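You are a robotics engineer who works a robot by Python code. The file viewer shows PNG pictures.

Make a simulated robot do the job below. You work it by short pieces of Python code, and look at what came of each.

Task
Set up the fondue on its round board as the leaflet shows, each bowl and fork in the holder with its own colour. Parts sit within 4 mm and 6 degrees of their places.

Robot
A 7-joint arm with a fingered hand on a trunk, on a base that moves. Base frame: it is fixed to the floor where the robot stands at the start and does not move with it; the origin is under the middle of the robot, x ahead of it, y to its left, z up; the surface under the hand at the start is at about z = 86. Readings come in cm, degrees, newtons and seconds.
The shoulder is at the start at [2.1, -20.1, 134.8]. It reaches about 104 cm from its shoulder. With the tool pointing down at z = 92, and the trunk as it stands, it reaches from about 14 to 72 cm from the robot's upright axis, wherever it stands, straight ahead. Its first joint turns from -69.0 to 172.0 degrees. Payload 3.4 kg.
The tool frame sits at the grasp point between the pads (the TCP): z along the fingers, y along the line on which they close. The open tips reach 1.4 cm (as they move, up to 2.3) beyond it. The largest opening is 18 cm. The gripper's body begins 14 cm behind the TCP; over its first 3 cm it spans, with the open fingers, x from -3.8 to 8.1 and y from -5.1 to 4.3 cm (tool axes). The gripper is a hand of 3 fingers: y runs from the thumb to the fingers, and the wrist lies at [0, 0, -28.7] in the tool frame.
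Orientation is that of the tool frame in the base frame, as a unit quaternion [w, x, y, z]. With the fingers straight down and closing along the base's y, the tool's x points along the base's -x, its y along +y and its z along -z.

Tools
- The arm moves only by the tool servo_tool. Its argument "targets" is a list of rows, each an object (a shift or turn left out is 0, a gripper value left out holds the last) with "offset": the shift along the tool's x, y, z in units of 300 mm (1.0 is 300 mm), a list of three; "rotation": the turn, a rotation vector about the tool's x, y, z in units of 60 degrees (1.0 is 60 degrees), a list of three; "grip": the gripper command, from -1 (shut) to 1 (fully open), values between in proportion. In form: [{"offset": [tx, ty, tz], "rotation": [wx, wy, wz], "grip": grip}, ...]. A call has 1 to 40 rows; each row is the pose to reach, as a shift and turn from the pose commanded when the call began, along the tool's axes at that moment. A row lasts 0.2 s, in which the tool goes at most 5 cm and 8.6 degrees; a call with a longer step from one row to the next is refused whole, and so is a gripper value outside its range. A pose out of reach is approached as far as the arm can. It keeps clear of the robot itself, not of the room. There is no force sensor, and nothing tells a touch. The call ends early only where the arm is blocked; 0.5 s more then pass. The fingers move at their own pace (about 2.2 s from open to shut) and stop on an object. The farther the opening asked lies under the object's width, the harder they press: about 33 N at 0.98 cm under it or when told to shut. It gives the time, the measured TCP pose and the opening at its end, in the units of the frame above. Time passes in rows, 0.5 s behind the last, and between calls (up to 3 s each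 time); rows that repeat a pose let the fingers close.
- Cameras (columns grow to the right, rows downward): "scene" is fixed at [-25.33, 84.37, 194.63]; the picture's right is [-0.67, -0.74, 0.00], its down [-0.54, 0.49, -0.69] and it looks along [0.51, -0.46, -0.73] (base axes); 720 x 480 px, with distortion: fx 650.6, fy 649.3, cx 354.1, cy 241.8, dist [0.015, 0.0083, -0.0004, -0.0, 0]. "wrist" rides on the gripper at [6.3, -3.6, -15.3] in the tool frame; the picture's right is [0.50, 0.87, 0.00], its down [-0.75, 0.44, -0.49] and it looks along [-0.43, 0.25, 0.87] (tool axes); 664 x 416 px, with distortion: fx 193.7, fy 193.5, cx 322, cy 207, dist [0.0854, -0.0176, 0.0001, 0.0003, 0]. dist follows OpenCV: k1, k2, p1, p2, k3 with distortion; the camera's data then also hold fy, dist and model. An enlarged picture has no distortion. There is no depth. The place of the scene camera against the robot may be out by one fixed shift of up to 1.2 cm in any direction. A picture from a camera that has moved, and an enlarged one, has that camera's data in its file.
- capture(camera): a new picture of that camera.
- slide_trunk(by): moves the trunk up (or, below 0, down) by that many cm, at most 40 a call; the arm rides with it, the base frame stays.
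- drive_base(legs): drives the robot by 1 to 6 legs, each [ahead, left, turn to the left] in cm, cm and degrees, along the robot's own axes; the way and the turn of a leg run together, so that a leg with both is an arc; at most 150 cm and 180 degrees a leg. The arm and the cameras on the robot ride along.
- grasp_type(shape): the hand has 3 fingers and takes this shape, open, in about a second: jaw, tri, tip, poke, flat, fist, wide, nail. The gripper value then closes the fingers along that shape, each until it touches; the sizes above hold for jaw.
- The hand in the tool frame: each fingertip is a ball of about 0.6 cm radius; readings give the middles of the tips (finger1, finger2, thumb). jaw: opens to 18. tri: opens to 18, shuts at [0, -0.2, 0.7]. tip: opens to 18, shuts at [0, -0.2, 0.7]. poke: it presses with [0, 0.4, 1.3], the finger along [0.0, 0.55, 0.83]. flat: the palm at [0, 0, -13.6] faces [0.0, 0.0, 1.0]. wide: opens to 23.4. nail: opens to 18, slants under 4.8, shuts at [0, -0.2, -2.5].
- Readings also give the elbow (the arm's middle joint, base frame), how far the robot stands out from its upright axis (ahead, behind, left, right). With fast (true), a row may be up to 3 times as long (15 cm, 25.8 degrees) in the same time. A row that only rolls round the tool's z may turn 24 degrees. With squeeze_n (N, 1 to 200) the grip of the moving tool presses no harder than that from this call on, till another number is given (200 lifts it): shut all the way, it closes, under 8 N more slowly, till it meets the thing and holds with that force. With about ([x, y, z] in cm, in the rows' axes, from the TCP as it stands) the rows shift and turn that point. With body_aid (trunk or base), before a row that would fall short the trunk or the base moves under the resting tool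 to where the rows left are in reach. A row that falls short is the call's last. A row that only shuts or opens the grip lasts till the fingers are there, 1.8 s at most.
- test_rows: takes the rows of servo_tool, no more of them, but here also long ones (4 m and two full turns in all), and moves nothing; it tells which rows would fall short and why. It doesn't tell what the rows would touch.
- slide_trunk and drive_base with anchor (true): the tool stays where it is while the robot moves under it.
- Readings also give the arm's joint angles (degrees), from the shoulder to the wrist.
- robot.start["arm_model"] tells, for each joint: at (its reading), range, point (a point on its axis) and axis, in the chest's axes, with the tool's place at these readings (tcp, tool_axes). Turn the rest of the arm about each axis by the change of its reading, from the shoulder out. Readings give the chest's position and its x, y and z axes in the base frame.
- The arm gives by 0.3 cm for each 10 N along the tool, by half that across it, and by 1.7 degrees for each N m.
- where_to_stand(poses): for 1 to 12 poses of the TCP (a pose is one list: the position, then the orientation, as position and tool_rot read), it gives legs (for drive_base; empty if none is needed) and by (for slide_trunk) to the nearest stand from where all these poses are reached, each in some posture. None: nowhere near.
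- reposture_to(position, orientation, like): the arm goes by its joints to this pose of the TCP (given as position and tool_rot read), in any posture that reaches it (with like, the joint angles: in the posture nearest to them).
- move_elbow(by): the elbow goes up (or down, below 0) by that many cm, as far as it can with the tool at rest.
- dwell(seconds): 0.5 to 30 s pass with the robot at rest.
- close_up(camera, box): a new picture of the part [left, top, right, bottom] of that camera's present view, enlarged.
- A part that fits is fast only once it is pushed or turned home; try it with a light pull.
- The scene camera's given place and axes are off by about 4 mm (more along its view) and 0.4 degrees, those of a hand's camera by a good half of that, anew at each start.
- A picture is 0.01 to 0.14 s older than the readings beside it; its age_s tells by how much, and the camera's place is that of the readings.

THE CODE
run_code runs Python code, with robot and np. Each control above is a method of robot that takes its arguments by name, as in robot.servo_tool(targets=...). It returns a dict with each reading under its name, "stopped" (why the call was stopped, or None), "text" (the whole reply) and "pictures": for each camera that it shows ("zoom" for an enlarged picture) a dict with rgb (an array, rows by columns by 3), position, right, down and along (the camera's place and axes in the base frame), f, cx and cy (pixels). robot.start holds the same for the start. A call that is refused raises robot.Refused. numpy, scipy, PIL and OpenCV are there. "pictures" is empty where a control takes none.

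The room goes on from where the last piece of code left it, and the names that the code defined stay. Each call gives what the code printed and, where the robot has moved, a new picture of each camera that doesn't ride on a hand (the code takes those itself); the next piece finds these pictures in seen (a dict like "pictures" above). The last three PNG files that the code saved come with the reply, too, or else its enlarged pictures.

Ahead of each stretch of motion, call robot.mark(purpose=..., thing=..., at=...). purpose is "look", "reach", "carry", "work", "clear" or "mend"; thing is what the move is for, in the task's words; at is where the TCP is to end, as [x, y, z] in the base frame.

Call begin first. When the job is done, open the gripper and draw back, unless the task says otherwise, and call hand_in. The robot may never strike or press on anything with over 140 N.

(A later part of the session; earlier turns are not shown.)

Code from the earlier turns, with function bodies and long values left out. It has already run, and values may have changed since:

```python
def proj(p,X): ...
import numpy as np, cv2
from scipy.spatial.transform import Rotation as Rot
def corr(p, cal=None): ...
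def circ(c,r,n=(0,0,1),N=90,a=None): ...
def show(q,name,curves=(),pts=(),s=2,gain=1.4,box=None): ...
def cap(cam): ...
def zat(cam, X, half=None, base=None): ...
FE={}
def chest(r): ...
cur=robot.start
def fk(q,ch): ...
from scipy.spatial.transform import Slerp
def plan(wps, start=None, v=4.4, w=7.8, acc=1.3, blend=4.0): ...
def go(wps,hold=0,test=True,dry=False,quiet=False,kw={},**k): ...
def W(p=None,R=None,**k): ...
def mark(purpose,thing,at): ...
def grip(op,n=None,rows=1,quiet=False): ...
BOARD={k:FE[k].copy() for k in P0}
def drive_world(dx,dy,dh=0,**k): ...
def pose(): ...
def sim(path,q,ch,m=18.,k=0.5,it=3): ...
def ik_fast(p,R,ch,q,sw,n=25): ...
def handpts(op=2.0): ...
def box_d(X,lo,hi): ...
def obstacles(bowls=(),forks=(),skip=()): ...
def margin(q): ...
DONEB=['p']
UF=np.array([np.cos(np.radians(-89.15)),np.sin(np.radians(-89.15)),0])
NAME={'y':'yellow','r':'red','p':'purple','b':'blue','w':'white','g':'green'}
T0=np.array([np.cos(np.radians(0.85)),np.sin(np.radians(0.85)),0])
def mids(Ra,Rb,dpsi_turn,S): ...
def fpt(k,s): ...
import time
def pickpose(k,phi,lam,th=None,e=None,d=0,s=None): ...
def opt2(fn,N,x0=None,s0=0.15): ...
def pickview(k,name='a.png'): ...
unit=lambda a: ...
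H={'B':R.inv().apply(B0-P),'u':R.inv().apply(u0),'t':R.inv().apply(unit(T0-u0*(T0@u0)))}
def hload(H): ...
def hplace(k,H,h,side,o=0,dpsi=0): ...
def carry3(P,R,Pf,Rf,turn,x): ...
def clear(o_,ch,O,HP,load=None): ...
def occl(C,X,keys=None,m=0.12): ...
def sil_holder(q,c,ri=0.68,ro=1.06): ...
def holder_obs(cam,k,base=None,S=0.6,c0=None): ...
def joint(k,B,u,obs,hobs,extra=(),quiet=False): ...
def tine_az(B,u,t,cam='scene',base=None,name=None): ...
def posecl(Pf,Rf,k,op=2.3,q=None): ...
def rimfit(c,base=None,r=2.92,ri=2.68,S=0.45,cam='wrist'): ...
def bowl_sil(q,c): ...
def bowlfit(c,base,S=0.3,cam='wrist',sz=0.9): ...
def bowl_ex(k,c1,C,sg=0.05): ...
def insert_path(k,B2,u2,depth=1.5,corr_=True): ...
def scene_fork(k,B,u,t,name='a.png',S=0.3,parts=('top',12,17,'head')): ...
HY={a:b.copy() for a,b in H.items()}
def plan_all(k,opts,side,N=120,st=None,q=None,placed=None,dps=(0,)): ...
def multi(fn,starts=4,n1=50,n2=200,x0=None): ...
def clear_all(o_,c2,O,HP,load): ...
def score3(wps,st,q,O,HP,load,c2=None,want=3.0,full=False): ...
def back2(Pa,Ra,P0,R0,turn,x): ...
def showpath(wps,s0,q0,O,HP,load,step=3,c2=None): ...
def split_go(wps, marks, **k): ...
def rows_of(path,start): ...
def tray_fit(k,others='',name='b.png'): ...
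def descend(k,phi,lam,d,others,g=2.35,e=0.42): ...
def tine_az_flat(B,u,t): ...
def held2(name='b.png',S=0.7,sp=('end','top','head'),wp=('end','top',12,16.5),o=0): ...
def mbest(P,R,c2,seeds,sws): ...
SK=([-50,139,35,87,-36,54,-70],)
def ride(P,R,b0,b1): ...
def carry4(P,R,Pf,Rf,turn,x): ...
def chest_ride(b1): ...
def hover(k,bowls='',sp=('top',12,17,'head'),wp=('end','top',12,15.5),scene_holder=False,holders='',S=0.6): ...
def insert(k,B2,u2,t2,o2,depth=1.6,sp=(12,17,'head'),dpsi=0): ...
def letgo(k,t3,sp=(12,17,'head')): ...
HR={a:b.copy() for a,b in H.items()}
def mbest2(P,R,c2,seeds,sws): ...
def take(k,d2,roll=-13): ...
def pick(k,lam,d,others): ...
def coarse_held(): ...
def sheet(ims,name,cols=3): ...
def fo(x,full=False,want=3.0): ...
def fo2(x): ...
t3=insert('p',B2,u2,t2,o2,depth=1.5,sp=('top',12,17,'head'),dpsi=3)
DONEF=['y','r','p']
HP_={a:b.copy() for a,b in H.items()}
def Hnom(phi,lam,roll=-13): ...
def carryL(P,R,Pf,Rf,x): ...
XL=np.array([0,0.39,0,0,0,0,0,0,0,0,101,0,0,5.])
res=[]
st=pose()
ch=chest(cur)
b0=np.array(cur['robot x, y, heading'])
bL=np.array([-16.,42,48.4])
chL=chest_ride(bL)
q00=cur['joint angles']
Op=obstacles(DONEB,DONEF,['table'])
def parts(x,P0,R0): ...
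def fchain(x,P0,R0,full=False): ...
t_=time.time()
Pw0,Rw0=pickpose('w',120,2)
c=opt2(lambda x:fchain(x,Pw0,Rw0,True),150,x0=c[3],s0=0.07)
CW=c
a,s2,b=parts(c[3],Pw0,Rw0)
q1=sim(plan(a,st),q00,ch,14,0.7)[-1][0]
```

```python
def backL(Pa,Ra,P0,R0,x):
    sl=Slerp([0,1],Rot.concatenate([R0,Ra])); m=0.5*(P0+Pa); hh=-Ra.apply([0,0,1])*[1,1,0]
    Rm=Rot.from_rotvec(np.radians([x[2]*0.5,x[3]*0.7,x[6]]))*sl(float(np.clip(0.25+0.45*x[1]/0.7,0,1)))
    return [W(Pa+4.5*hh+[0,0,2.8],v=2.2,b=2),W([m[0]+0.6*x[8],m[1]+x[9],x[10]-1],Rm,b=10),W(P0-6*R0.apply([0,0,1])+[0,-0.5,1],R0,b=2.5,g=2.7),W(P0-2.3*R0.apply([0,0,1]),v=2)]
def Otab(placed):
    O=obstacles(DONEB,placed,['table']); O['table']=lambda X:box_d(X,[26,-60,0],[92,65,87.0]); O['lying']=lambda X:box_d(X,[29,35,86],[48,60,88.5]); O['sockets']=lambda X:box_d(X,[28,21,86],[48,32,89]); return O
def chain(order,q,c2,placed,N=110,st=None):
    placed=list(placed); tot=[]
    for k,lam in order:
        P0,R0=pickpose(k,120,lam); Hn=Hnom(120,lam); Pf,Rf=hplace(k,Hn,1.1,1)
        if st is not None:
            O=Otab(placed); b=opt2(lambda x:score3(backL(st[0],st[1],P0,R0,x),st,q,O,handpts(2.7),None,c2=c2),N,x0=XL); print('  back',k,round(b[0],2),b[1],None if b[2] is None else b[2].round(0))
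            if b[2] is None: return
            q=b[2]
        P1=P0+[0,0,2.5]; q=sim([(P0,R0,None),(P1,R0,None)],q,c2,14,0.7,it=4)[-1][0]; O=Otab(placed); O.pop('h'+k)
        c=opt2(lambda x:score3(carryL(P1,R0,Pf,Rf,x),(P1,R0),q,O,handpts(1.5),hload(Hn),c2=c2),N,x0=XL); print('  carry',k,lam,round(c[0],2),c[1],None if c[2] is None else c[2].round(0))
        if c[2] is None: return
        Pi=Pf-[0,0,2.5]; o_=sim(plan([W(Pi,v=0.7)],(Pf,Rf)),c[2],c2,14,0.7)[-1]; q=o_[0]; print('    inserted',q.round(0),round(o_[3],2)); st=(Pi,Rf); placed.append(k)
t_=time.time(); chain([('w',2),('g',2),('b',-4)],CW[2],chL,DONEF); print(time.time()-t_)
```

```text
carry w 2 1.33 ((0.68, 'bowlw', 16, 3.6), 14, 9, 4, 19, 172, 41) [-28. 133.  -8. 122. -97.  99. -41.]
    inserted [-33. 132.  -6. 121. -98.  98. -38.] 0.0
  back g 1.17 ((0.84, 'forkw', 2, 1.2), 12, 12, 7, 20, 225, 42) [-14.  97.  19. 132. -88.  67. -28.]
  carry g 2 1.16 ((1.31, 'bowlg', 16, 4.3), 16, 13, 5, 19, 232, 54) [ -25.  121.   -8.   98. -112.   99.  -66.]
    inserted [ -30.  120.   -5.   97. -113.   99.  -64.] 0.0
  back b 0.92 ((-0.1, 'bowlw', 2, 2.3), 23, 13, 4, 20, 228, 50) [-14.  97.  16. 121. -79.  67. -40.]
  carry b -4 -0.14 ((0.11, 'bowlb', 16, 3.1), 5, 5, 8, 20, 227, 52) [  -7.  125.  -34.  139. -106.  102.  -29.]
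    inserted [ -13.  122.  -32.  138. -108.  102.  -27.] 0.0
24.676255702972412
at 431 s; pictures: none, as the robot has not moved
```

```python
bL=np.array([-19.,42,48.4]); chL=chest_ride(bL); s,i,qw=fchain(CW[3],Pw0,Rw0,True); print(s,i,qw)
chain([('w',2),('b',-10),('g',-2)],qw,chL,DONEF); print(); chain([('w',2),('g',0),('b',-10)],qw,chL,DONEF)
```

```text
2.5217061724737024 (((0.1, 'forkr', 15, 3.4), 23, 7, 9, 25, 316, 48), 11.2, ((0.78, 'table', 11, 2.6), 34, 25, 6, 13, 188, 31)) [ -9.37 108.63   2.36 110.48 -71.36  54.46 -54.1 ]
  carry w 2 1.33 ((1.12, 'bowlw', 16, 4.1), 14, 9, 4, 19, 174, 41) [-28. 133.  -9. 117. -98.  98. -45.]
    inserted [-33. 132.  -7. 116. -99.  97. -43.] 0.0
  back b 1.28 ((0.83, 'forkw', 2, 1.2), 32, 12, 5, 20, 194, 40) [-18.  99.  17. 112. -69.  66. -51.]
  carry b -10 1.16 ((0.28, 'sockets', 10, 3.3), 14, 8, 7, 20, 231, 52) [  -7.  126.  -34.  130. -101.  100.  -36.]
    inserted [ -11.  122.  -32.  129. -103.  101.  -33.] 0.0
  back g 1.17 ((0.57, 'bowlb', 2, 2.5), 20, 11, 7, 20, 224, 50) [ -6. 100.   7. 124. -80.  63. -39.]
  carry g -2 1.18 ((0.68, 'forkw', 10, 3.7), 18, 16, 5, 19, 227, 54) [ -34.  129.   -9.   87. -102.   92.  -68.]
    inserted [ -38.  128.   -7.   86. -102.   91.  -66.] 0.0

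  carry w 2 1.33 ((0.8, 'bowlw', 16, 3.7), 14, 9, 4, 19, 172, 41) [-28. 133.  -9. 117. -98.  98. -45.]
    inserted [-33. 132.  -7. 116. -99.  97. -43.] 0.0
  back g 1.25 ((0.84, 'forkw', 2, 1.2), 19, 12, 6, 20, 214, 41) [-10.  97.  13. 125. -84.  66. -36.]
  carry g 0 1.17 ((0.98, 'sockets', 10, 4.0), 20, 18, 5, 19, 228, 54) [ -31.  125.   -7.   89. -107.   95.  -69.]
    inserted [ -36.  124.   -4.   88. -108.   94.  -67.] 0.0
  back b 1.01 ((-0.07, 'bowlw', 2, 2.5), 32, 17, 4, 20, 213, 50) [-19.  99.  17. 112. -69.  67. -51.]
  carry b -10 1.16 ((0.45, 'bowlb', 16, 3.4), 14, 8, 7, 20, 229, 52) [  -6.  125.  -34.  130. -101.  101.  -36.]
    inserted [ -11.  122.  -32.  129. -103.  102.  -34.] 0.0
at 431 s; pictures: none, as the robot has not moved
```

```python
a,s2,b=parts(CW[3],Pw0,Rw0); mark('reach','white fork',Pw0)
r=go(a)
if r and not r['stopped']:
    bb=cur['robot x, y, heading']; r=drive_world(bL[0]-bb[0],bL[1]-bb[1],0)
    ch=chest(cur); showpath(b,pose(),cur['joint angles'],Otab(DONEF),handpts(2.7),None,step=4)
    if not r['stopped']:
        r=go(b)
        if r: print(r['fingertips']); d=tray_fit('w','b'); w=cap('wrist'); show(w,'a.png',s=1.3); t=tine_az_flat(fpt('w',-0.08),UF,T0); print(t)
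```

```text
t 436.9 stop None P [ 50.23  14.15 117.33] (read [50.27, 14.28, 117.28] ) z [-0.109, 0.322, -0.94] yaw 172.78 open 2.54 
  q [36.6, 121.5, -20.9, 94.1, -43.9, 92.7, -38.1] elbow [28.97, -19.59, 134.56] base [-9.3, 17.57, 48.4] trunk -27.4
t 439.4 stop None P [ 40.87  38.11 117.32] (read [40.91, 38.28, 117.27] ) z [-0.106, 0.321, -0.941] yaw 172.54 open 2.54 
  q [36.6, 121.5, -20.9, 94.2, -44.0, 92.7, -38.1] elbow [19.56, 4.65, 134.55] base [-18.89, 41.88, 47.9] trunk -27.4
0 [ 40.8  38.6 116.6] [-0.1   0.32 -0.94] [ 37. 120. -22.  94. -45.  92. -40.] [ 20.   4. 134.] [('lying', 18.3), ('forkp', 18.5)]
4 [ 40.2  46.6 104.8] [-0.03  0.3  -0.95] [ 31. 110. -19. 107. -60.  77. -48.] [ 25.   6. 129.] [('lying', 6.0), ('table', 7.5)]
8 [39.8 53.1 94.6] [ 0.03  0.31 -0.95] [  3. 103.   1. 112. -74.  66. -53.] [ 30.  10. 125.] [('lying', 0.4), ('table', 1.9)]
11 [39.9 54.8 90.8] [ 0.03  0.31 -0.95] [-11. 106.   6. 111. -74.  57. -52.] [ 31.  12. 126.] [('lying', 0.4), ('table', 1.9)]
t 442.8 stop None P [39.96 54.91 90.76] (read [39.99, 55.17, 90.83] ) z [0.026, 0.308, -0.951] yaw -150.13 open 2.67 
  q [-11.2, 108.3, 6.1, 112.0, -72.9, 55.6, -51.3] elbow [31.17, 13.0, 127.44] base [-18.85, 41.85, 47.9] trunk -27.4
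[[1.73, 0.99, 0.75], [-1.69, 1.01, 0.72], [0.01, -2.01, 0.79]]
shift [ 0.12 -0.19  0.01] res [-0.03  0.    0.01 -0.01  0.07  0.    0.    0.    0.  ]
  roll change -11.1 [-10. -10.] [0.36 0.38]
[ 0.98  0.01 -0.19]
at 443 s; pictures: scene, b.png, a.png
```

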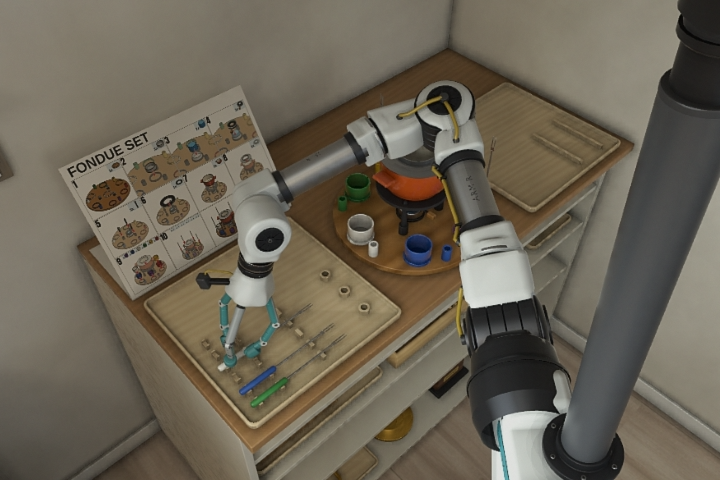

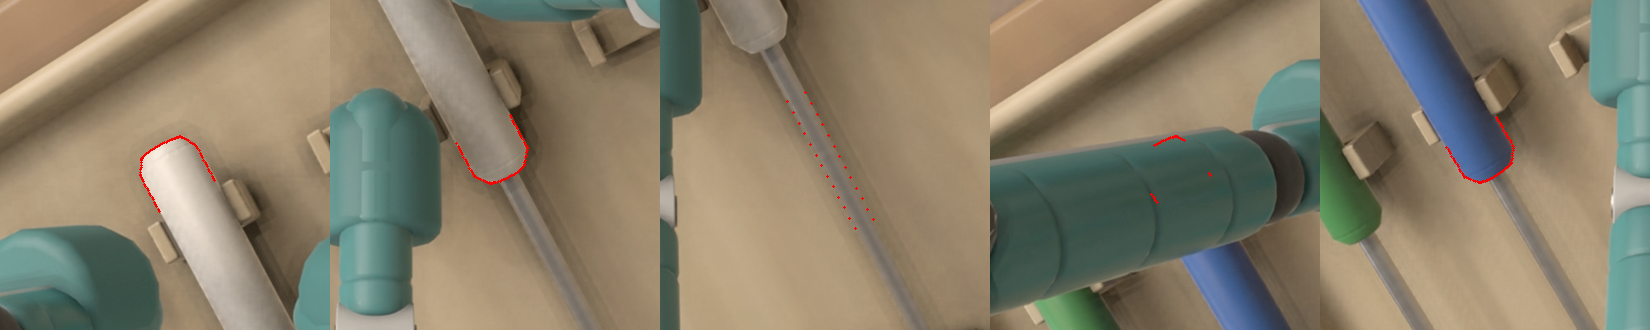

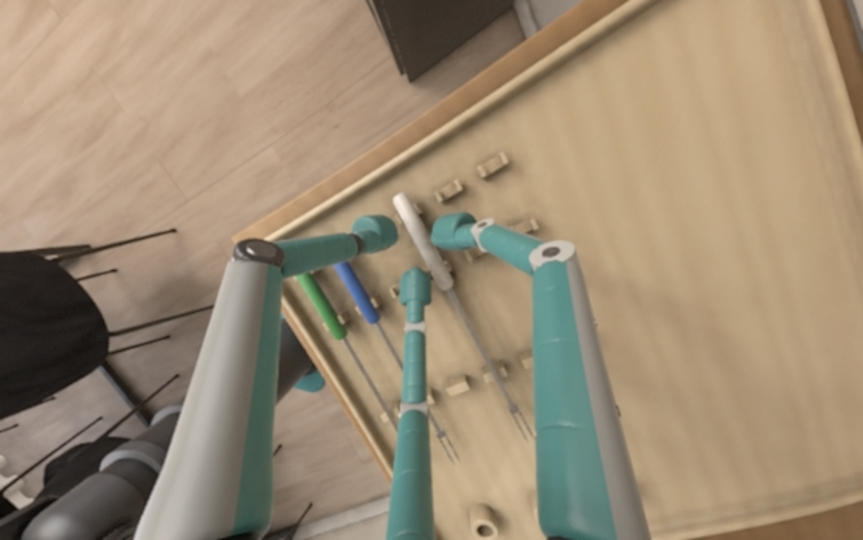

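```python
def take(k,d2,roll=-12):
    r=grip(0.9,12,rows=1); P,R=pose()
    if not 1.25<r['opening']<1.95: pickview(k); print('odd opening'); return False
    H.update(B=R.inv().apply(fpt(k,0)+d2+[0,-0.1,-0.15]-P),u=R.inv().apply(unit(UF+[0.02,0,0.03])),t=R.inv().apply(Rot.from_rotvec(np.radians(roll)*UF).apply(T0)))
    mark('carry',NAME[k]+' fork',np.r_[BOARD['h'+k][:2],93])
    r=go([W(P+[0,-0.15,2.5],v=1.1)]); print(r['fingertips'])
    coarse_held(); B,u,t=held2(S=0.9); t=tine_az_flat(B,u,t); P,R=pose(); H['t']=R.inv().apply(t); print(H,t); return True
d2=pick('w',2,d,'bg')
```

```text
[{'floor': 0.81, 'blocks': 0.16, 'own': 0.12, 'other': 3.61}, {'floor': 0.24, 'blocks': 0.09, 'own': 0.17, 'other': 3.42}]
t 444.2 stop None P [40.11 55.37 88.7 ] (read [40.17, 55.53, 88.64] ) z [0.026, 0.31, -0.95] yaw -150.21 open 2.33 
  q [-15.7, 109.1, 7.1, 111.6, -73.6, 52.2, -51.3] elbow [31.32, 13.65, 127.76] base [-18.86, 41.85, 47.9] trunk -27.4
[40.05 55.42 88.6 ] [[1.51, 0.85, 0.67], [-1.68, 0.92, 0.7], [-0.04, -1.9, 0.7]]
shift [ 0.15 -0.09  0.06] res [-0.01  0.    0.01 -0.    0.01 -0.    0.01  0.01]
miss [ 0.03 -0.14  0.05]
t 445.1 stop None P [40.15 55.39 88.66] (read [40.22, 55.55, 88.59] ) z [0.026, 0.311, -0.95] yaw -150.22 open 1.76 
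  q [-15.7, 109.1, 7.1, 111.5, -73.6, 52.1, -51.4] elbow [31.32, 13.65, 127.76] base [-18.86, 41.84, 47.9] trunk -27.4
  tips [[1.03, 0.74, 0.72], [-0.7, -0.12, 0.4], [-0.01, -1.01, 0.36]]
t 446.3 stop None P [40.1  55.3  91.18] (read [40.22, 55.44, 91.25] ) z [0.026, 0.309, -0.951] yaw -150.22 open 1.8 
  q [-11.6, 108.9, 6.8, 111.7, -72.2, 55.7, -51.5] elbow [31.24, 13.23, 127.82] base [-18.85, 41.84, 47.9] trunk -27.4
[[1.28, 0.58, 0.7], [-0.5, 0.03, 0.35], [0.05, -1.05, 0.55]]
  coarse [ 0.31 -5.   -0.13]
  res [-0.1  0.3  0.4 -2.5  0.  -0.2 -0.5  0.5 -0.3  0.3 -0.3 -0. ] [('w', 'end', 0.4), ('w', 'top', 0.3), ('w', 12, 0.33), ('w', 16.5, 0.3), ('s', 'end', 0.53), ('s', 'top', 0.43), ('s', 'head', 0.36)]
  B [40.18 59.28 90.33] u [0.127, -0.99, 0.056] tips s [3.76, 4.06, 2.86]
  roll change -2.2 [-2.5] [0.4]
{'B': array([ 1.86, -2.99,  2.05]), 'u': array([-0.36,  0.86, -0.36]), 't': array([0.83, 0.47, 0.3 ])} [ 0.96  0.11 -0.25]
at 446 s; pictures: scene, b.png
```

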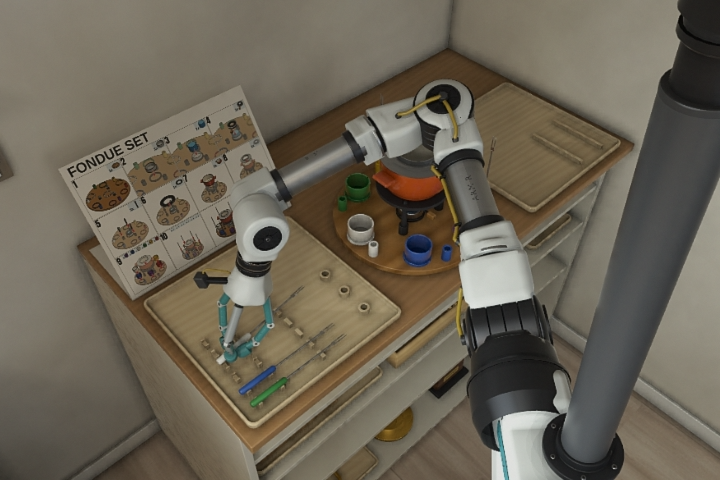

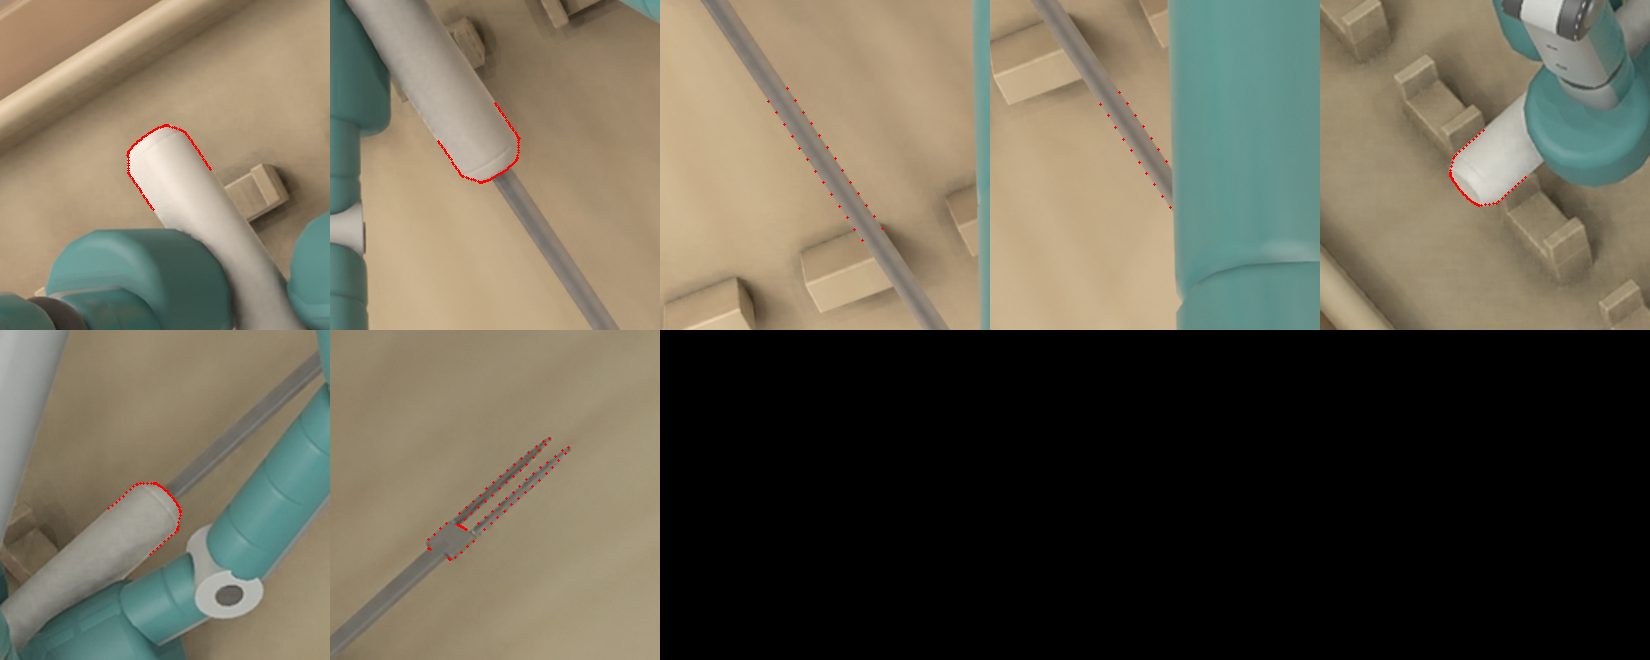

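```python
def carry_left(k,dpsi=0,N=220):
    global ch
    P,R=pose(); ch=chest(cur); Hm={a:b.copy() for a,b in H.items()}
    un=unit([-0.42,0.83,H['u'][2]]); um=unit(H['u']+un); M=H['B']+3.6*H['u']; Hm.update(u=um,B=M-3.6*um)
    Pf,Rf=hplace(k,Hm,1.1,1,dpsi=dpsi); O=Otab(DONEF); O.pop('h'+k); f=lambda x:score3(carryL(P,R,Pf,Rf,x),(P,R),cur['joint angles'],O,handpts(1.5),hload(H),full=True,want=3.5)
    c=opt2(f,N,x0=XL); print(Rf.apply([0,0,1]),c[:3]); wps=carryL(P,R,Pf,Rf,c[3]); showpath(wps,(P,R),cur['joint angles'],O,handpts(1.5),hload(H))
    print(posecl(Pf-[0,0,2.7],Rf,k,q=c[2]))
    if c[1] and c[1][0][0]>-0.6 and c[1][2]>=4:
        r=go(wps)
        if r: print(r['fingertips']); show(cap('wrist'),'a.png',s=1.6); return True
carry_left('w')
```

```text
[ 0.3  -0.89 -0.36] (1.3286315079811115, ((0.41, 'bowlw', 17, 3.1), 14, 9, 5, 19, 176, 41), array([-26.75, 133.22,  -8.97, 119.44, -99.75,  98.41, -42.52]))
0 [40.1 55.2 92.1] [ 0.03  0.31 -0.95] [-10. 108.   6. 111. -72.  58. -53.] [ 31.  12. 127.] [('lying', 1.9), ('table', 3.4)]
3 [40.3 50.4 95. ] [ 0.07  0.12 -0.99] [ -5. 114.   4. 111. -72.  68. -53.] [ 30.  13. 131.] [('lying', 4.2), ('table', 5.7)]
6 [40.7 41.6 95.8] [ 0.17 -0.26 -0.95] [ -7. 125.   2. 114. -76.  78. -53.] [ 28.  17. 138.] [('lying', 4.2), ('table', 5.7)]
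9 [41.3 32.6 97. ] [ 0.25 -0.6  -0.76] [-13. 135.  -2. 117. -82.  86. -51.] [ 28.  22. 141.] [('sockets', 4.5), ('lying', 4.8)]
12 [41.9 23.9 98.4] [ 0.29 -0.83 -0.47] [-21. 138.  -6. 118. -91.  95. -47.] [ 29.  26. 140.] [('bowlw', 4.9), ('sockets', 5.4)]
15 [42.1 19.7 97.5] [ 0.3  -0.89 -0.36] [-25. 135.  -8. 119. -98.  99. -44.] [ 31.  26. 138.] [('bowlw', 2.9), ('sockets', 4.0)]
17 [41.9 18.4 95.8] [ 0.3  -0.89 -0.36] [ -27.  133.   -9.  119. -100.   98.  -43.] [ 32.  26. 137.] [('bowlw', 2.9), ('sockets', 4.0)]
([('hw', 0.11), ('bowlw', 2.13), ('table', 2.48), ('bowlb', 5.08), ('pot', 6.6)], array([ -32.,  132.,   -7.,  118., -101.,   98.,  -40.]), 0.0)
t 450.4 stop None P [41.84 18.25 95.87] (read [41.85, 18.44, 95.68] ) z [0.296, -0.885, -0.359] yaw -152.19 open 1.76 
  q [-27.0, 134.1, -8.7, 120.5, -98.8, 98.3, -40.9] elbow [31.71, 25.95, 137.09] base [-18.85, 41.85, 47.9] trunk -27.4
[[1.28, 0.58, 0.7], [-0.6, 0.02, 0.33], [0.05, -1.05, 0.55]]
at 450 s; pictures: scene, a.png
```

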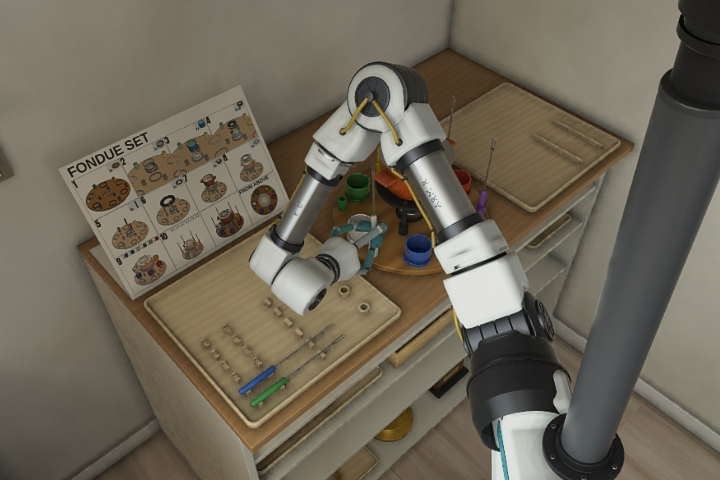

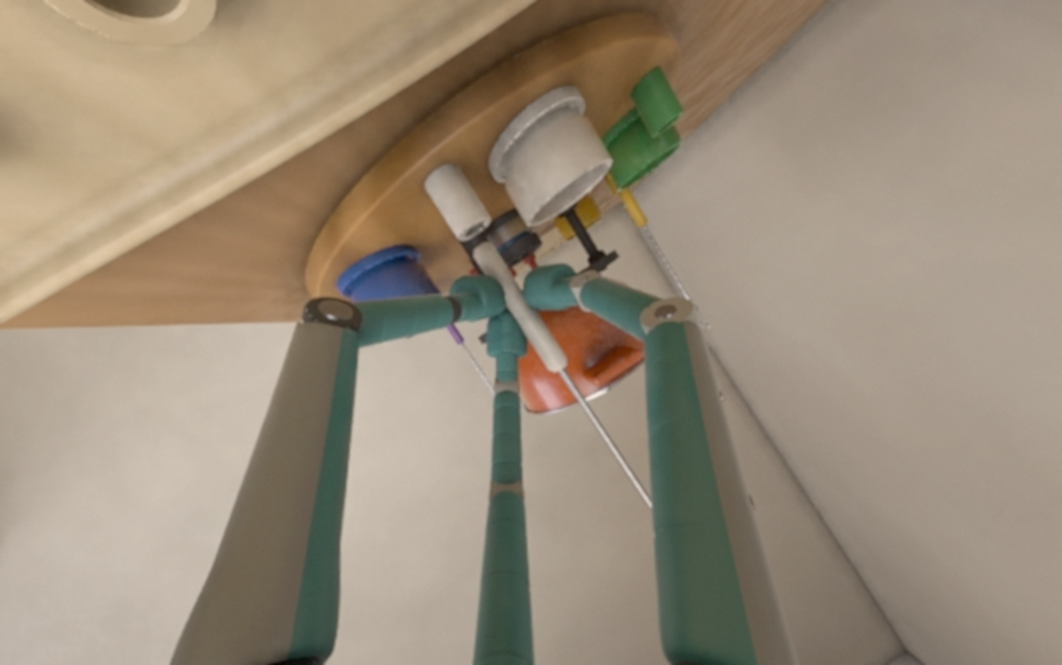

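```python
coarse_held(); B2,u2,t2,o2=hover('w',bowls='w',holders='g',sp=('top',12,17,'head'),wp=('end','top',10,14.5),S=0.6)
q=corr(zat('scene',B2+8*u2,half=60)); show(q,'c.png',s=1.3,pts=[proj(q,[B2+s*u2 for s in range(23)])],curves=[circ(BOARD['hw'][:3],1.05)]); print(cap('wrist')['position'],[FE[k] for k in ('h1','h2','h3')])
```

```text
coarse [ 0.44  0.5  -0.01]
  holder wrist shift [ 0.14 -0.06  0.24] score 0.39 seen 1.0
  bowl w [ 0.13 -0.2   0.29] 0.47
  holder wrist shift [ 0.11 -0.07  0.22] score 0.35 seen 1.0
  end - holder [-0.27  0.03  0.91] sd [0.03 0.13 0.04] u [0.011, 0.038, 0.999] tilt 2.26 wrist off [ 0.15 -0.12  0.23] scene off [ 0.01 -0.    0.01]
  end - holder [-0.27  0.03  0.92] sd [0.03 0.13 0.04] u [0.011, 0.039, 0.999] tilt 2.29 wrist off [ 0.15 -0.13  0.23] scene off [ 0.01 -0.    0.01]
  res [ 0.   0.   0.1 -0.  -0.2  0.1 -0.  -0.3  0.1  0.   0.1 -0.2  0.2  0.1 -0.7 -1.2  0.2  0.3] ['wend', 'wtop', 'w10', 'w14.5', 'stop', 's12', 's17', 'shead']
  end - holder [-0.27  0.03  0.92] sd [0.03 0.13 0.04] u [0.01, 0.039, 0.999] tilt 2.29 wrist off [ 0.15 -0.13  0.23] scene off [ 0.01 -0.    0.01]
  tines az 2.5 score 0.45
  turned in hand 2.0 {'B': array([ 1.93, -3.  ,  2.03]), 'u': array([-0.36,  0.85, -0.39]), 't': array([0.84, 0.48, 0.26])} [3.78, 4.14, 2.91]
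[40.65 35.3  95.8 ] [array([ 45.95, -50.39,  88.64,   0.55]), array([ 37.64, -58.75,  88.31,   0.55]), array([ 34.58, -47.3 ,  88.75,   0.54])]
at 450 s; pictures: a.png, b.png, c.png
```

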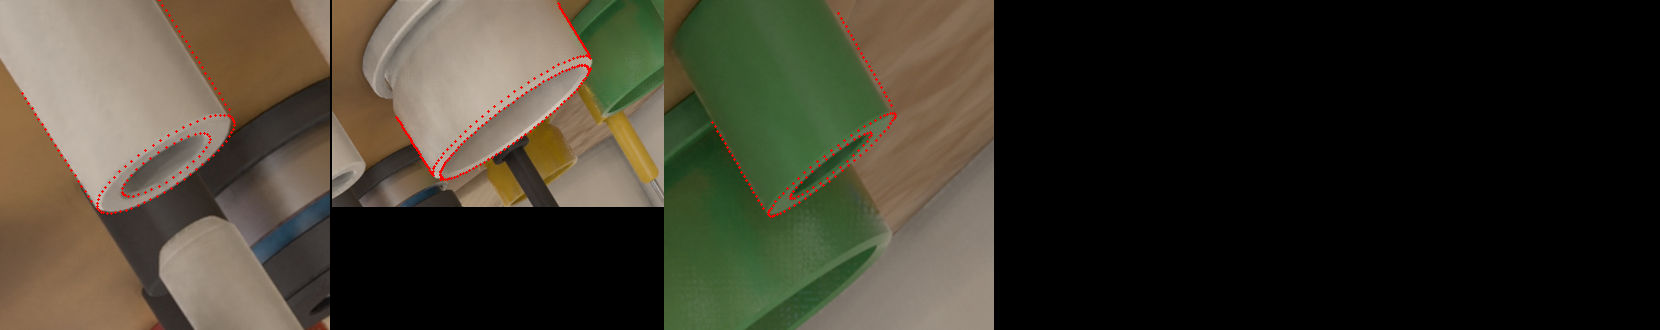

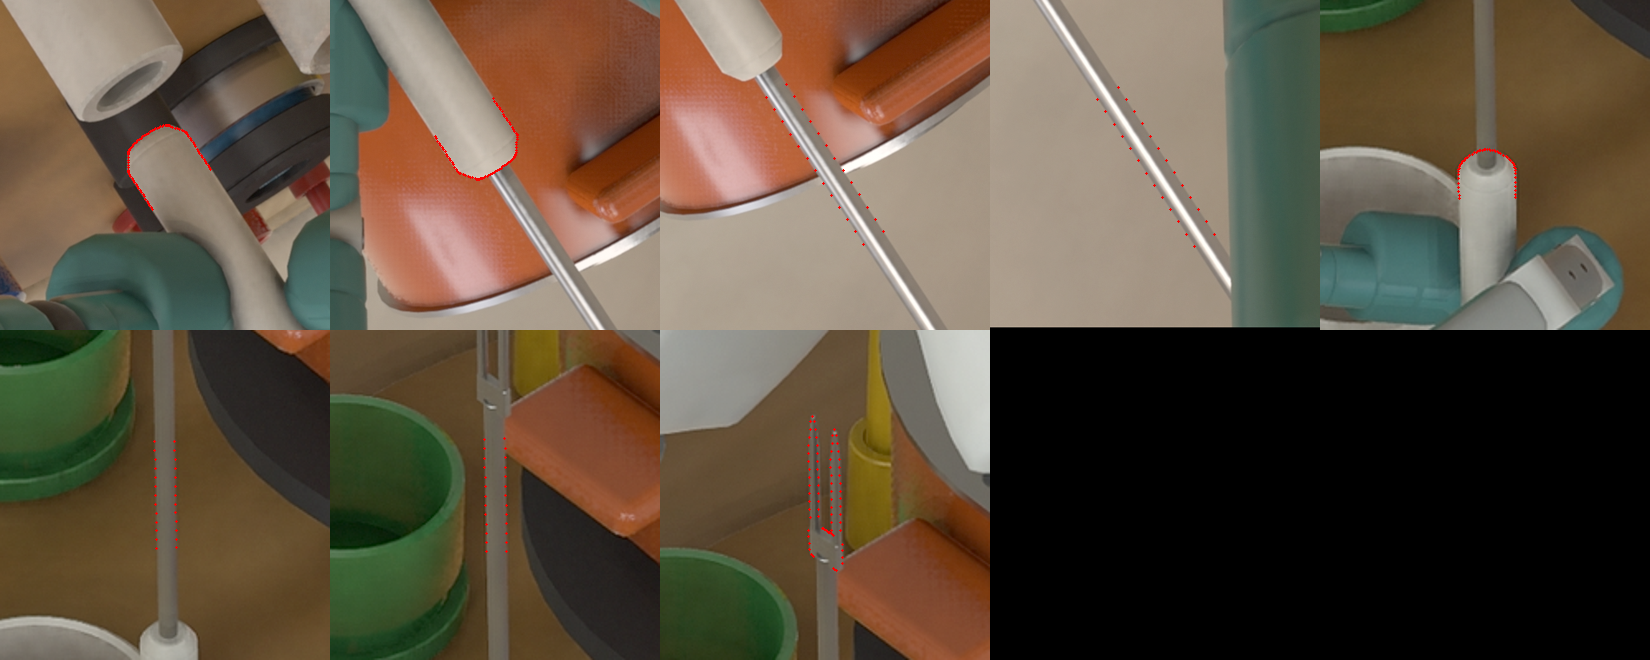

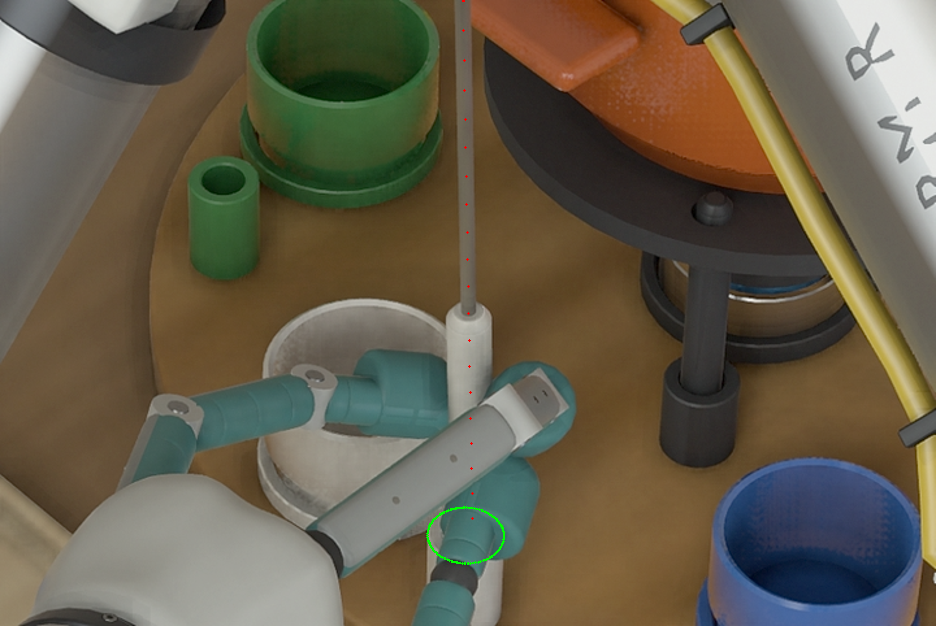

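```python
t3=insert('w',B2,u2,t2,o2,depth=1.5,sp=('top',12,17,'head'),dpsi=-1)
show(corr(zat('wrist',BOARD['hw'][:3]+o2+[0,0,1.5],half=80)),'c.png',s=1.0)
```

```text
([('hw', 0.2), ('bowlw', 2.15), ('table', 2.67), ('bowlb', 4.96), ('pot', 6.42)], array([ -30.,  132.,   -8.,  118., -100.,   96.,  -39.]), 0.0)
t 452.0 stop None P [41.91 18.   93.44] (read [42.04, 18.2, 93.32] ) z [0.282, -0.876, -0.392] yaw -152.54 open 1.72 
  q [-29.2, 132.0, -8.1, 119.1, -99.8, 96.6, -38.8] elbow [32.69, 25.46, 135.72] base [-18.86, 41.84, 47.9] trunk -27.4
[42.07 18.09 93.46] [[1.28, 0.72, 0.69], [-0.6, 0.02, 0.33], [0.05, -1.05, 0.55]]
   top lat 0.22 up -0.07 0.46
   12 lat 0.33 up  0.3
   17 lat 0.18 up  0.31
   head lat 0.27 up -0.68 0.33
  res [ 0.5  0.  -2.   0.2] [('w', 'top', 0.61), ('w', 10, 0.45), ('w', 15.5, 0.3)]
  in hand: B moved [ 0.12 -0.26 -0.31] turned 4.05 | B [42.5  18.09 89.27] u [-0.013, 0.067, 0.998] roll [] tips s [4.0, 4.24, 3.03]
at 452 s; pictures: scene, a.png, b.png, c.png
```

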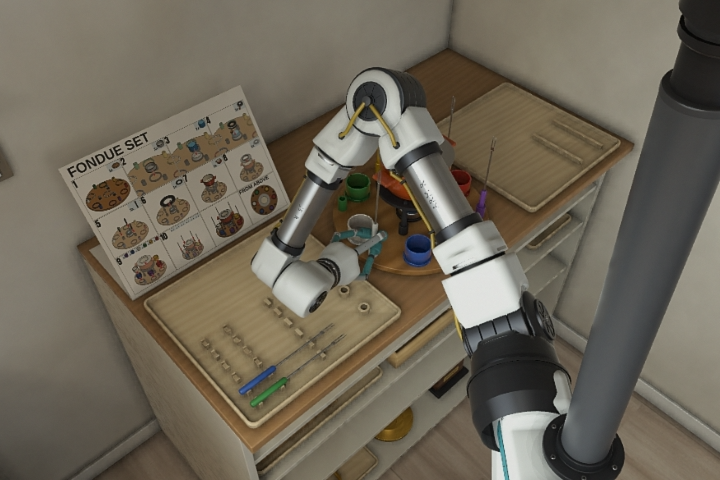

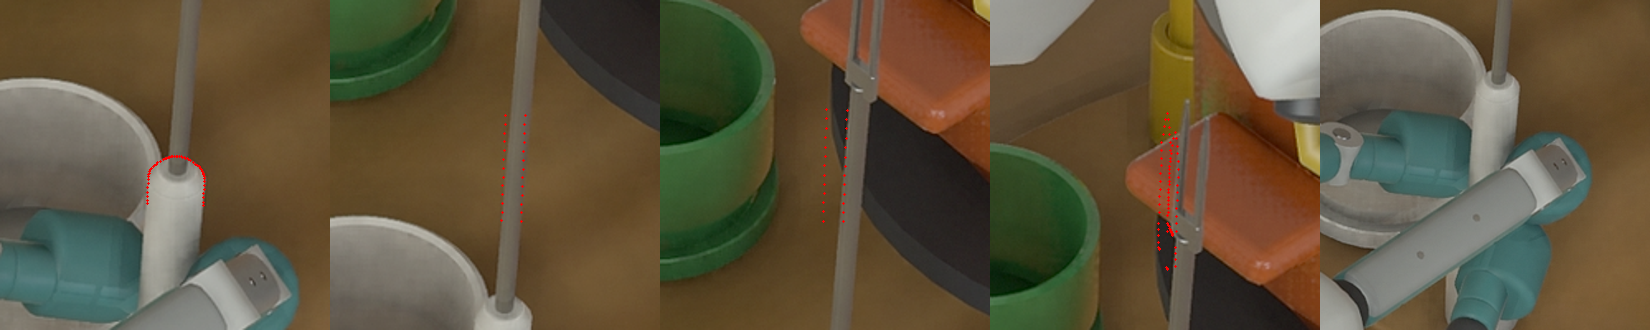

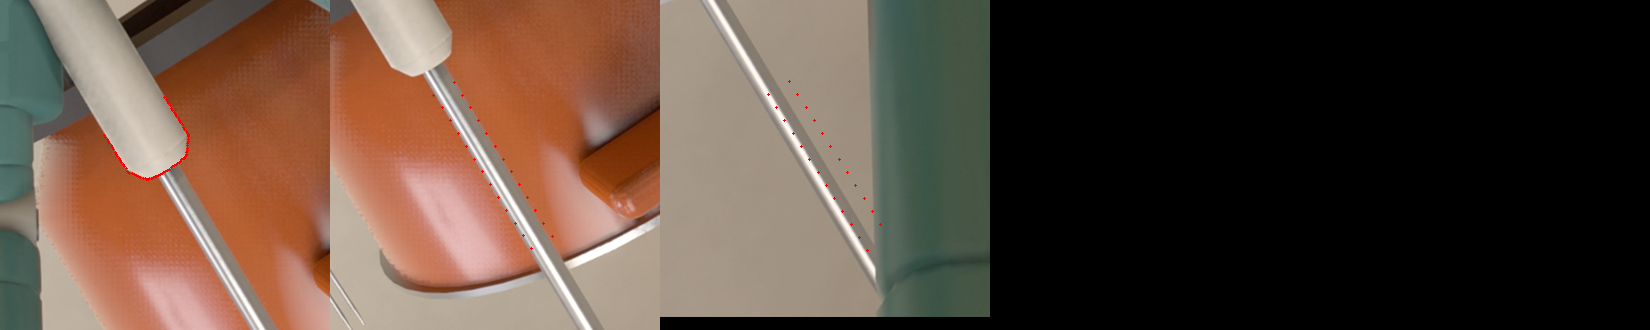

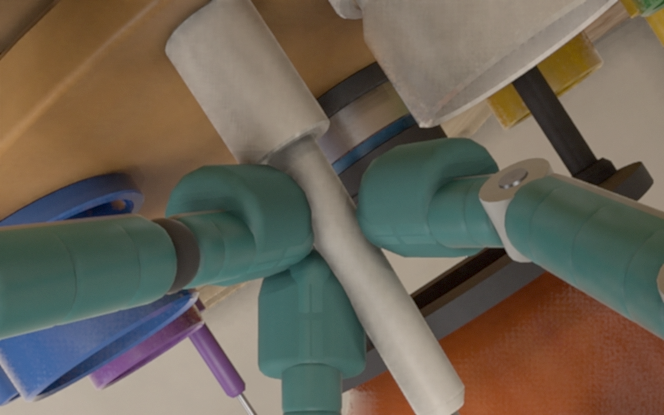

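```python
letgo('w',t3,sp=('top',12,17,'head'))
```

```text
t 453.7 stop None P [41.93 18.03 93.72] (read [41.98, 18.21, 93.54] ) z [0.285, -0.875, -0.391] yaw -152.48 open 2.43 
  q [-28.6, 132.1, -8.3, 119.4, -99.7, 96.8, -38.9] elbow [32.48, 25.33, 136.03] base [-18.85, 41.85, 47.9] trunk -27.4
   top lat 0.03 up -0.65 0.42
   12 lat 0.05 up  0.47
   17 lat 0.04 up  0.5
   head lat 0.03 up -0.09 0.49
  tines az 6.2 score 0.52
at 454 s; pictures: scene, a.png, b.png
```

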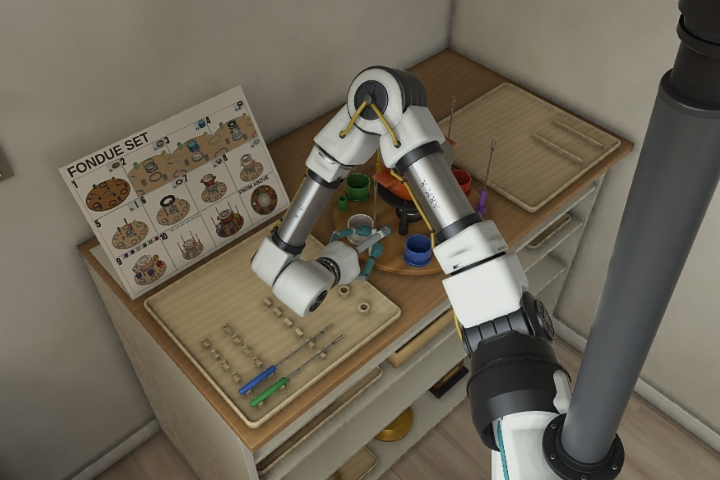

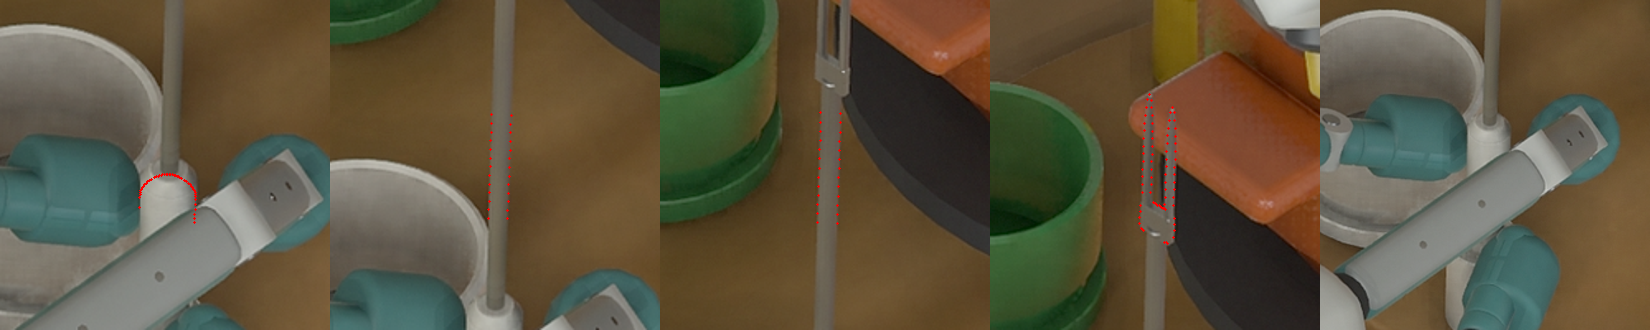

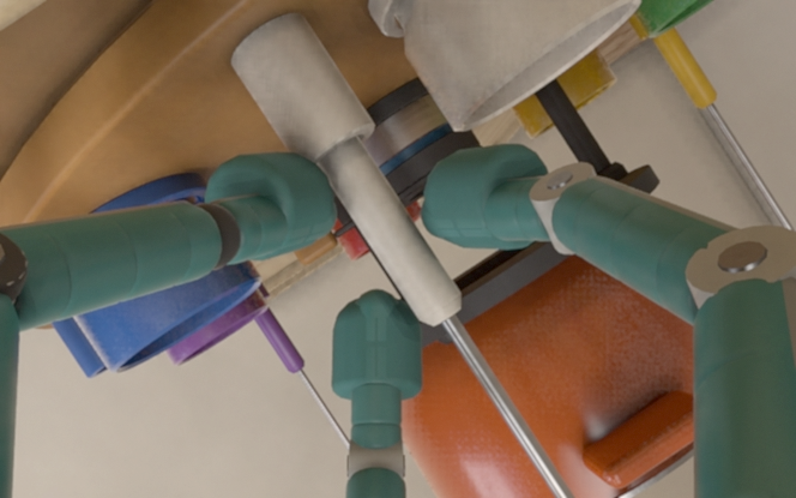

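```python
DONEF=['y','r','p','w']
def back_left(k,lam,others,N=220):
    global ch
    st=pose(); ch=chest(cur); P0,R0=pickpose(k,120,lam); O=Otab(DONEF)
    c=opt2(lambda x:score3(backL(st[0],st[1],P0,R0,x),st,cur['joint angles'],O,handpts(2.7),None,full=True,want=3.5),N,x0=XL); print(c[:3]); wps=backL(st[0],st[1],P0,R0,c[3]); showpath(wps,st,cur['joint angles'],O,handpts(2.7),None)
    if c[1] and c[1][0][0]>-0.5 and c[1][2]>=4:
        mark('reach',NAME[k]+' fork',P0); r=go(wps)
        if r: print(r['fingertips']); d=tray_fit(k,others); show(cap('wrist'),'a.png',s=1.3); print(tine_az_flat(fpt(k,-0.08),UF,T0)); return d
d=back_left('b',-8,'g')
```

```text
(1.2771463364862847, ((0.13, 'forkw', 1, -0.0), 30, 12, 6, 20, 194, 41), array([-17.82,  98.08,  17.71, 114.27, -72.22,  66.71, -48.45]))
0 [41.7 18.7 94.2] [ 0.28 -0.88 -0.39] [-28. 132.  -8. 119. -99.  97. -40.] [ 32.  26. 136.] [('forkw', -0.0), ('hw', 1.1)]
3 [40.2 25.1 96.4] [ 0.29 -0.84 -0.47] [-27. 134.   1. 120. -92. 100. -41.] [ 32.  27. 138.] [('sockets', 4.7), ('forkw', 5.0)]
6 [38.4 37.9 96.1] [ 0.28 -0.61 -0.75] [-25. 133.  15. 117. -83.  94. -41.] [ 31.  26. 138.] [('lying', 5.3), ('table', 6.8)]
9 [36.6 46.3 95.8] [ 0.16 -0.29 -0.94] [-22. 124.  22. 115. -77.  85. -43.] [ 32.  21. 135.] [('lying', 5.4), ('table', 6.9)]
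12 [35.2 50.4 95.5] [-0.03  0.05 -1.  ] [-16. 108.  21. 114. -73.  80. -46.] [ 32.  14. 128.] [('lying', 5.0), ('table', 6.5)]
15 [34.2 52.9 94.6] [-0.14  0.31 -0.94] [-11.  92.  21. 114. -73.  78. -48.] [ 31.   9. 118.] [('lying', 1.3), ('table', 2.8)]
18 [33.6 54.7 90.8] [-0.14  0.31 -0.94] [-18.  98.  18. 114. -72.  67. -48.] [ 31.  11. 121.] [('lying', 0.7), ('table', 2.2)]
t 457.9 stop None P [33.67 54.97 90.6 ] (read [33.72, 54.96, 90.74] ) z [-0.134, 0.307, -0.942] yaw -150.72 open 2.58 
  q [-17.8, 100.7, 16.7, 114.9, -71.3, 64.6, -47.6] elbow [31.64, 11.24, 122.83] base [-18.86, 41.84, 47.9] trunk -27.4
[[1.65, 1.0, 0.78], [-1.78, 1.03, 0.63], [-0.02, -1.99, 0.75]]
shift [ 0.09  0.04 -0.08] res [-0.01 -0.    0.02  0.   -0.   -0.   -0.01]
  roll change -11.1 [-10.  -12.5] [0.35 0.38]
[ 0.98  0.01 -0.19]
at 458 s; pictures: scene, b.png, a.png
```

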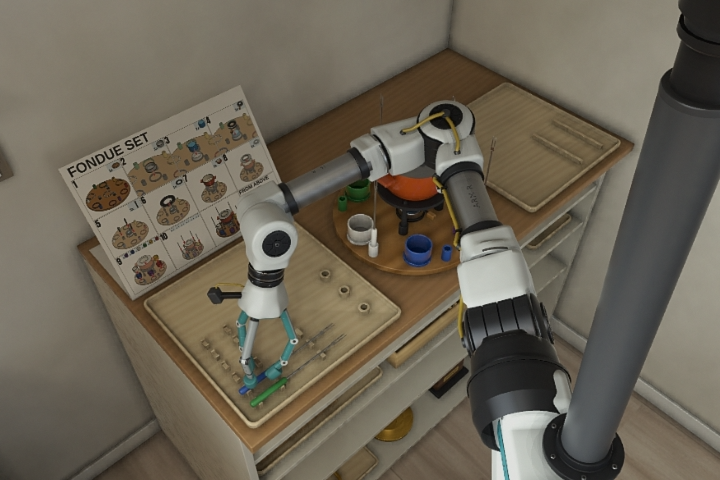

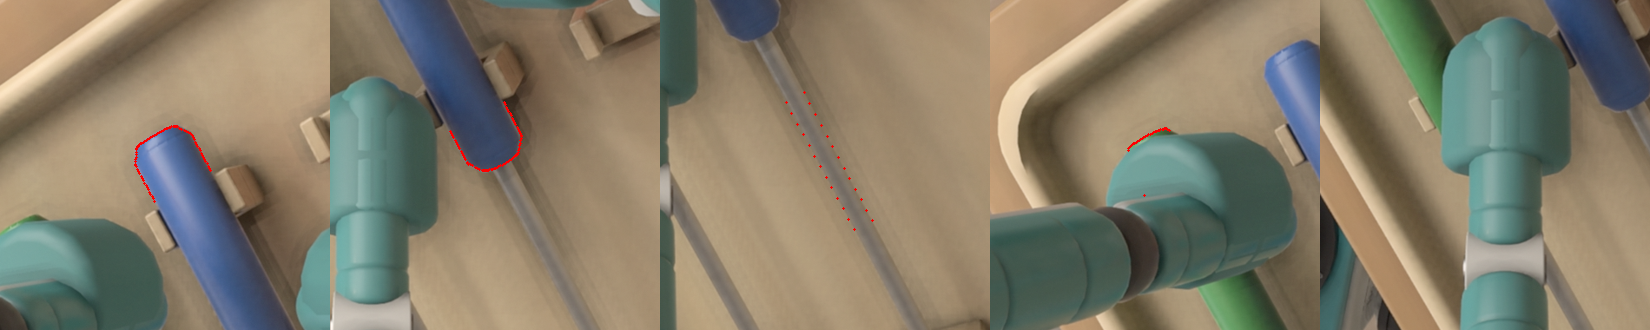

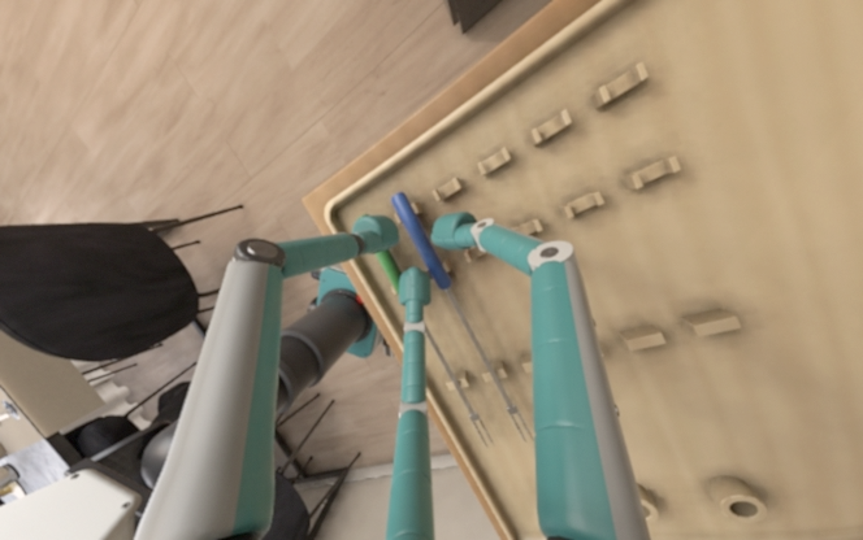

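```python
d2=pick('b',-8,d,'g')
```

```text
[{'floor': 1.04, 'blocks': 0.25, 'own': 0.12, 'other': 0.92}, {'floor': 0.47, 'blocks': 0.14, 'own': 0.17, 'other': 0.67}]
t 459.0 stop None P [33.35 55.42 88.72] (read [33.45, 55.52, 88.74] ) z [-0.135, 0.305, -0.943] yaw -150.62 open 2.37 
  q [-21.5, 102.7, 16.4, 115.2, -71.5, 60.0, -47.4] elbow [31.81, 12.21, 123.57] base [-18.85, 41.84, 47.9] trunk -27.4
[33.34 55.55 88.57] [[1.62, 0.9, 0.72], [-1.62, 0.96, 0.72], [-0.05, -1.78, 0.76]]
shift [ 0.18 -0.11 -0.03] res [-0.01 -0.    0.01  0.   -0.01  0.    0.    0.   -0.  ]
miss [-0.08  0.01  0.08]
t 460.3 stop None P [33.33 55.4  88.69] (read [33.42, 55.51, 88.71] ) z [-0.135, 0.306, -0.942] yaw -150.61 open 1.44 
  q [-21.5, 102.5, 16.3, 115.2, -71.6, 59.9, -47.5] elbow [32.29, 12.35, 123.53] base [-18.86, 41.85, 47.9] trunk -27.4
  tips [[1.22, 0.77, 0.69], [-0.69, 0.08, 0.52], [0.05, -0.96, 0.57]]
t 461.5 stop None P [33.31 55.13 91.05] (read [33.5, 55.25, 91.14] ) z [-0.14, 0.302, -0.943] yaw -150.66 open 1.43 
  q [-19.4, 101.6, 18.4, 115.0, -70.5, 64.4, -46.9] elbow [31.79, 11.84, 123.03] base [-18.85, 41.84, 47.9] trunk -27.4
[[1.27, 0.79, 0.74], [-0.57, 0.08, 0.36], [-0.01, -0.73, 0.49]]
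  coarse [0.38 0.5  0.03]
  res [-0.1 -0.2  0.  -0.1  0.1 -0.1  0.4  2.  -0.4  1.4  0.4  2.1] [('w', 'end', 0.48), ('w', 'top', 0.46), ('w', 12, 0.36), ('w', 16.5, 0.31), ('s', 'end', 0.45), ('s', 'top', 0.39), ('s', 'head', 0.4)]
  B [33.66 58.79 90.03] u [0.035, -0.997, 0.065] tips s [3.5, 3.9, 2.94]
  roll change -8.0 [-7.5] [0.36]
{'B': array([ 2.07, -2.5 ,  2.02]), 'u': array([-0.46,  0.81, -0.37]), 't': array([0.81, 0.55, 0.2 ])} [ 0.94  0.01 -0.35]
at 461 s; pictures: scene, b.png
```

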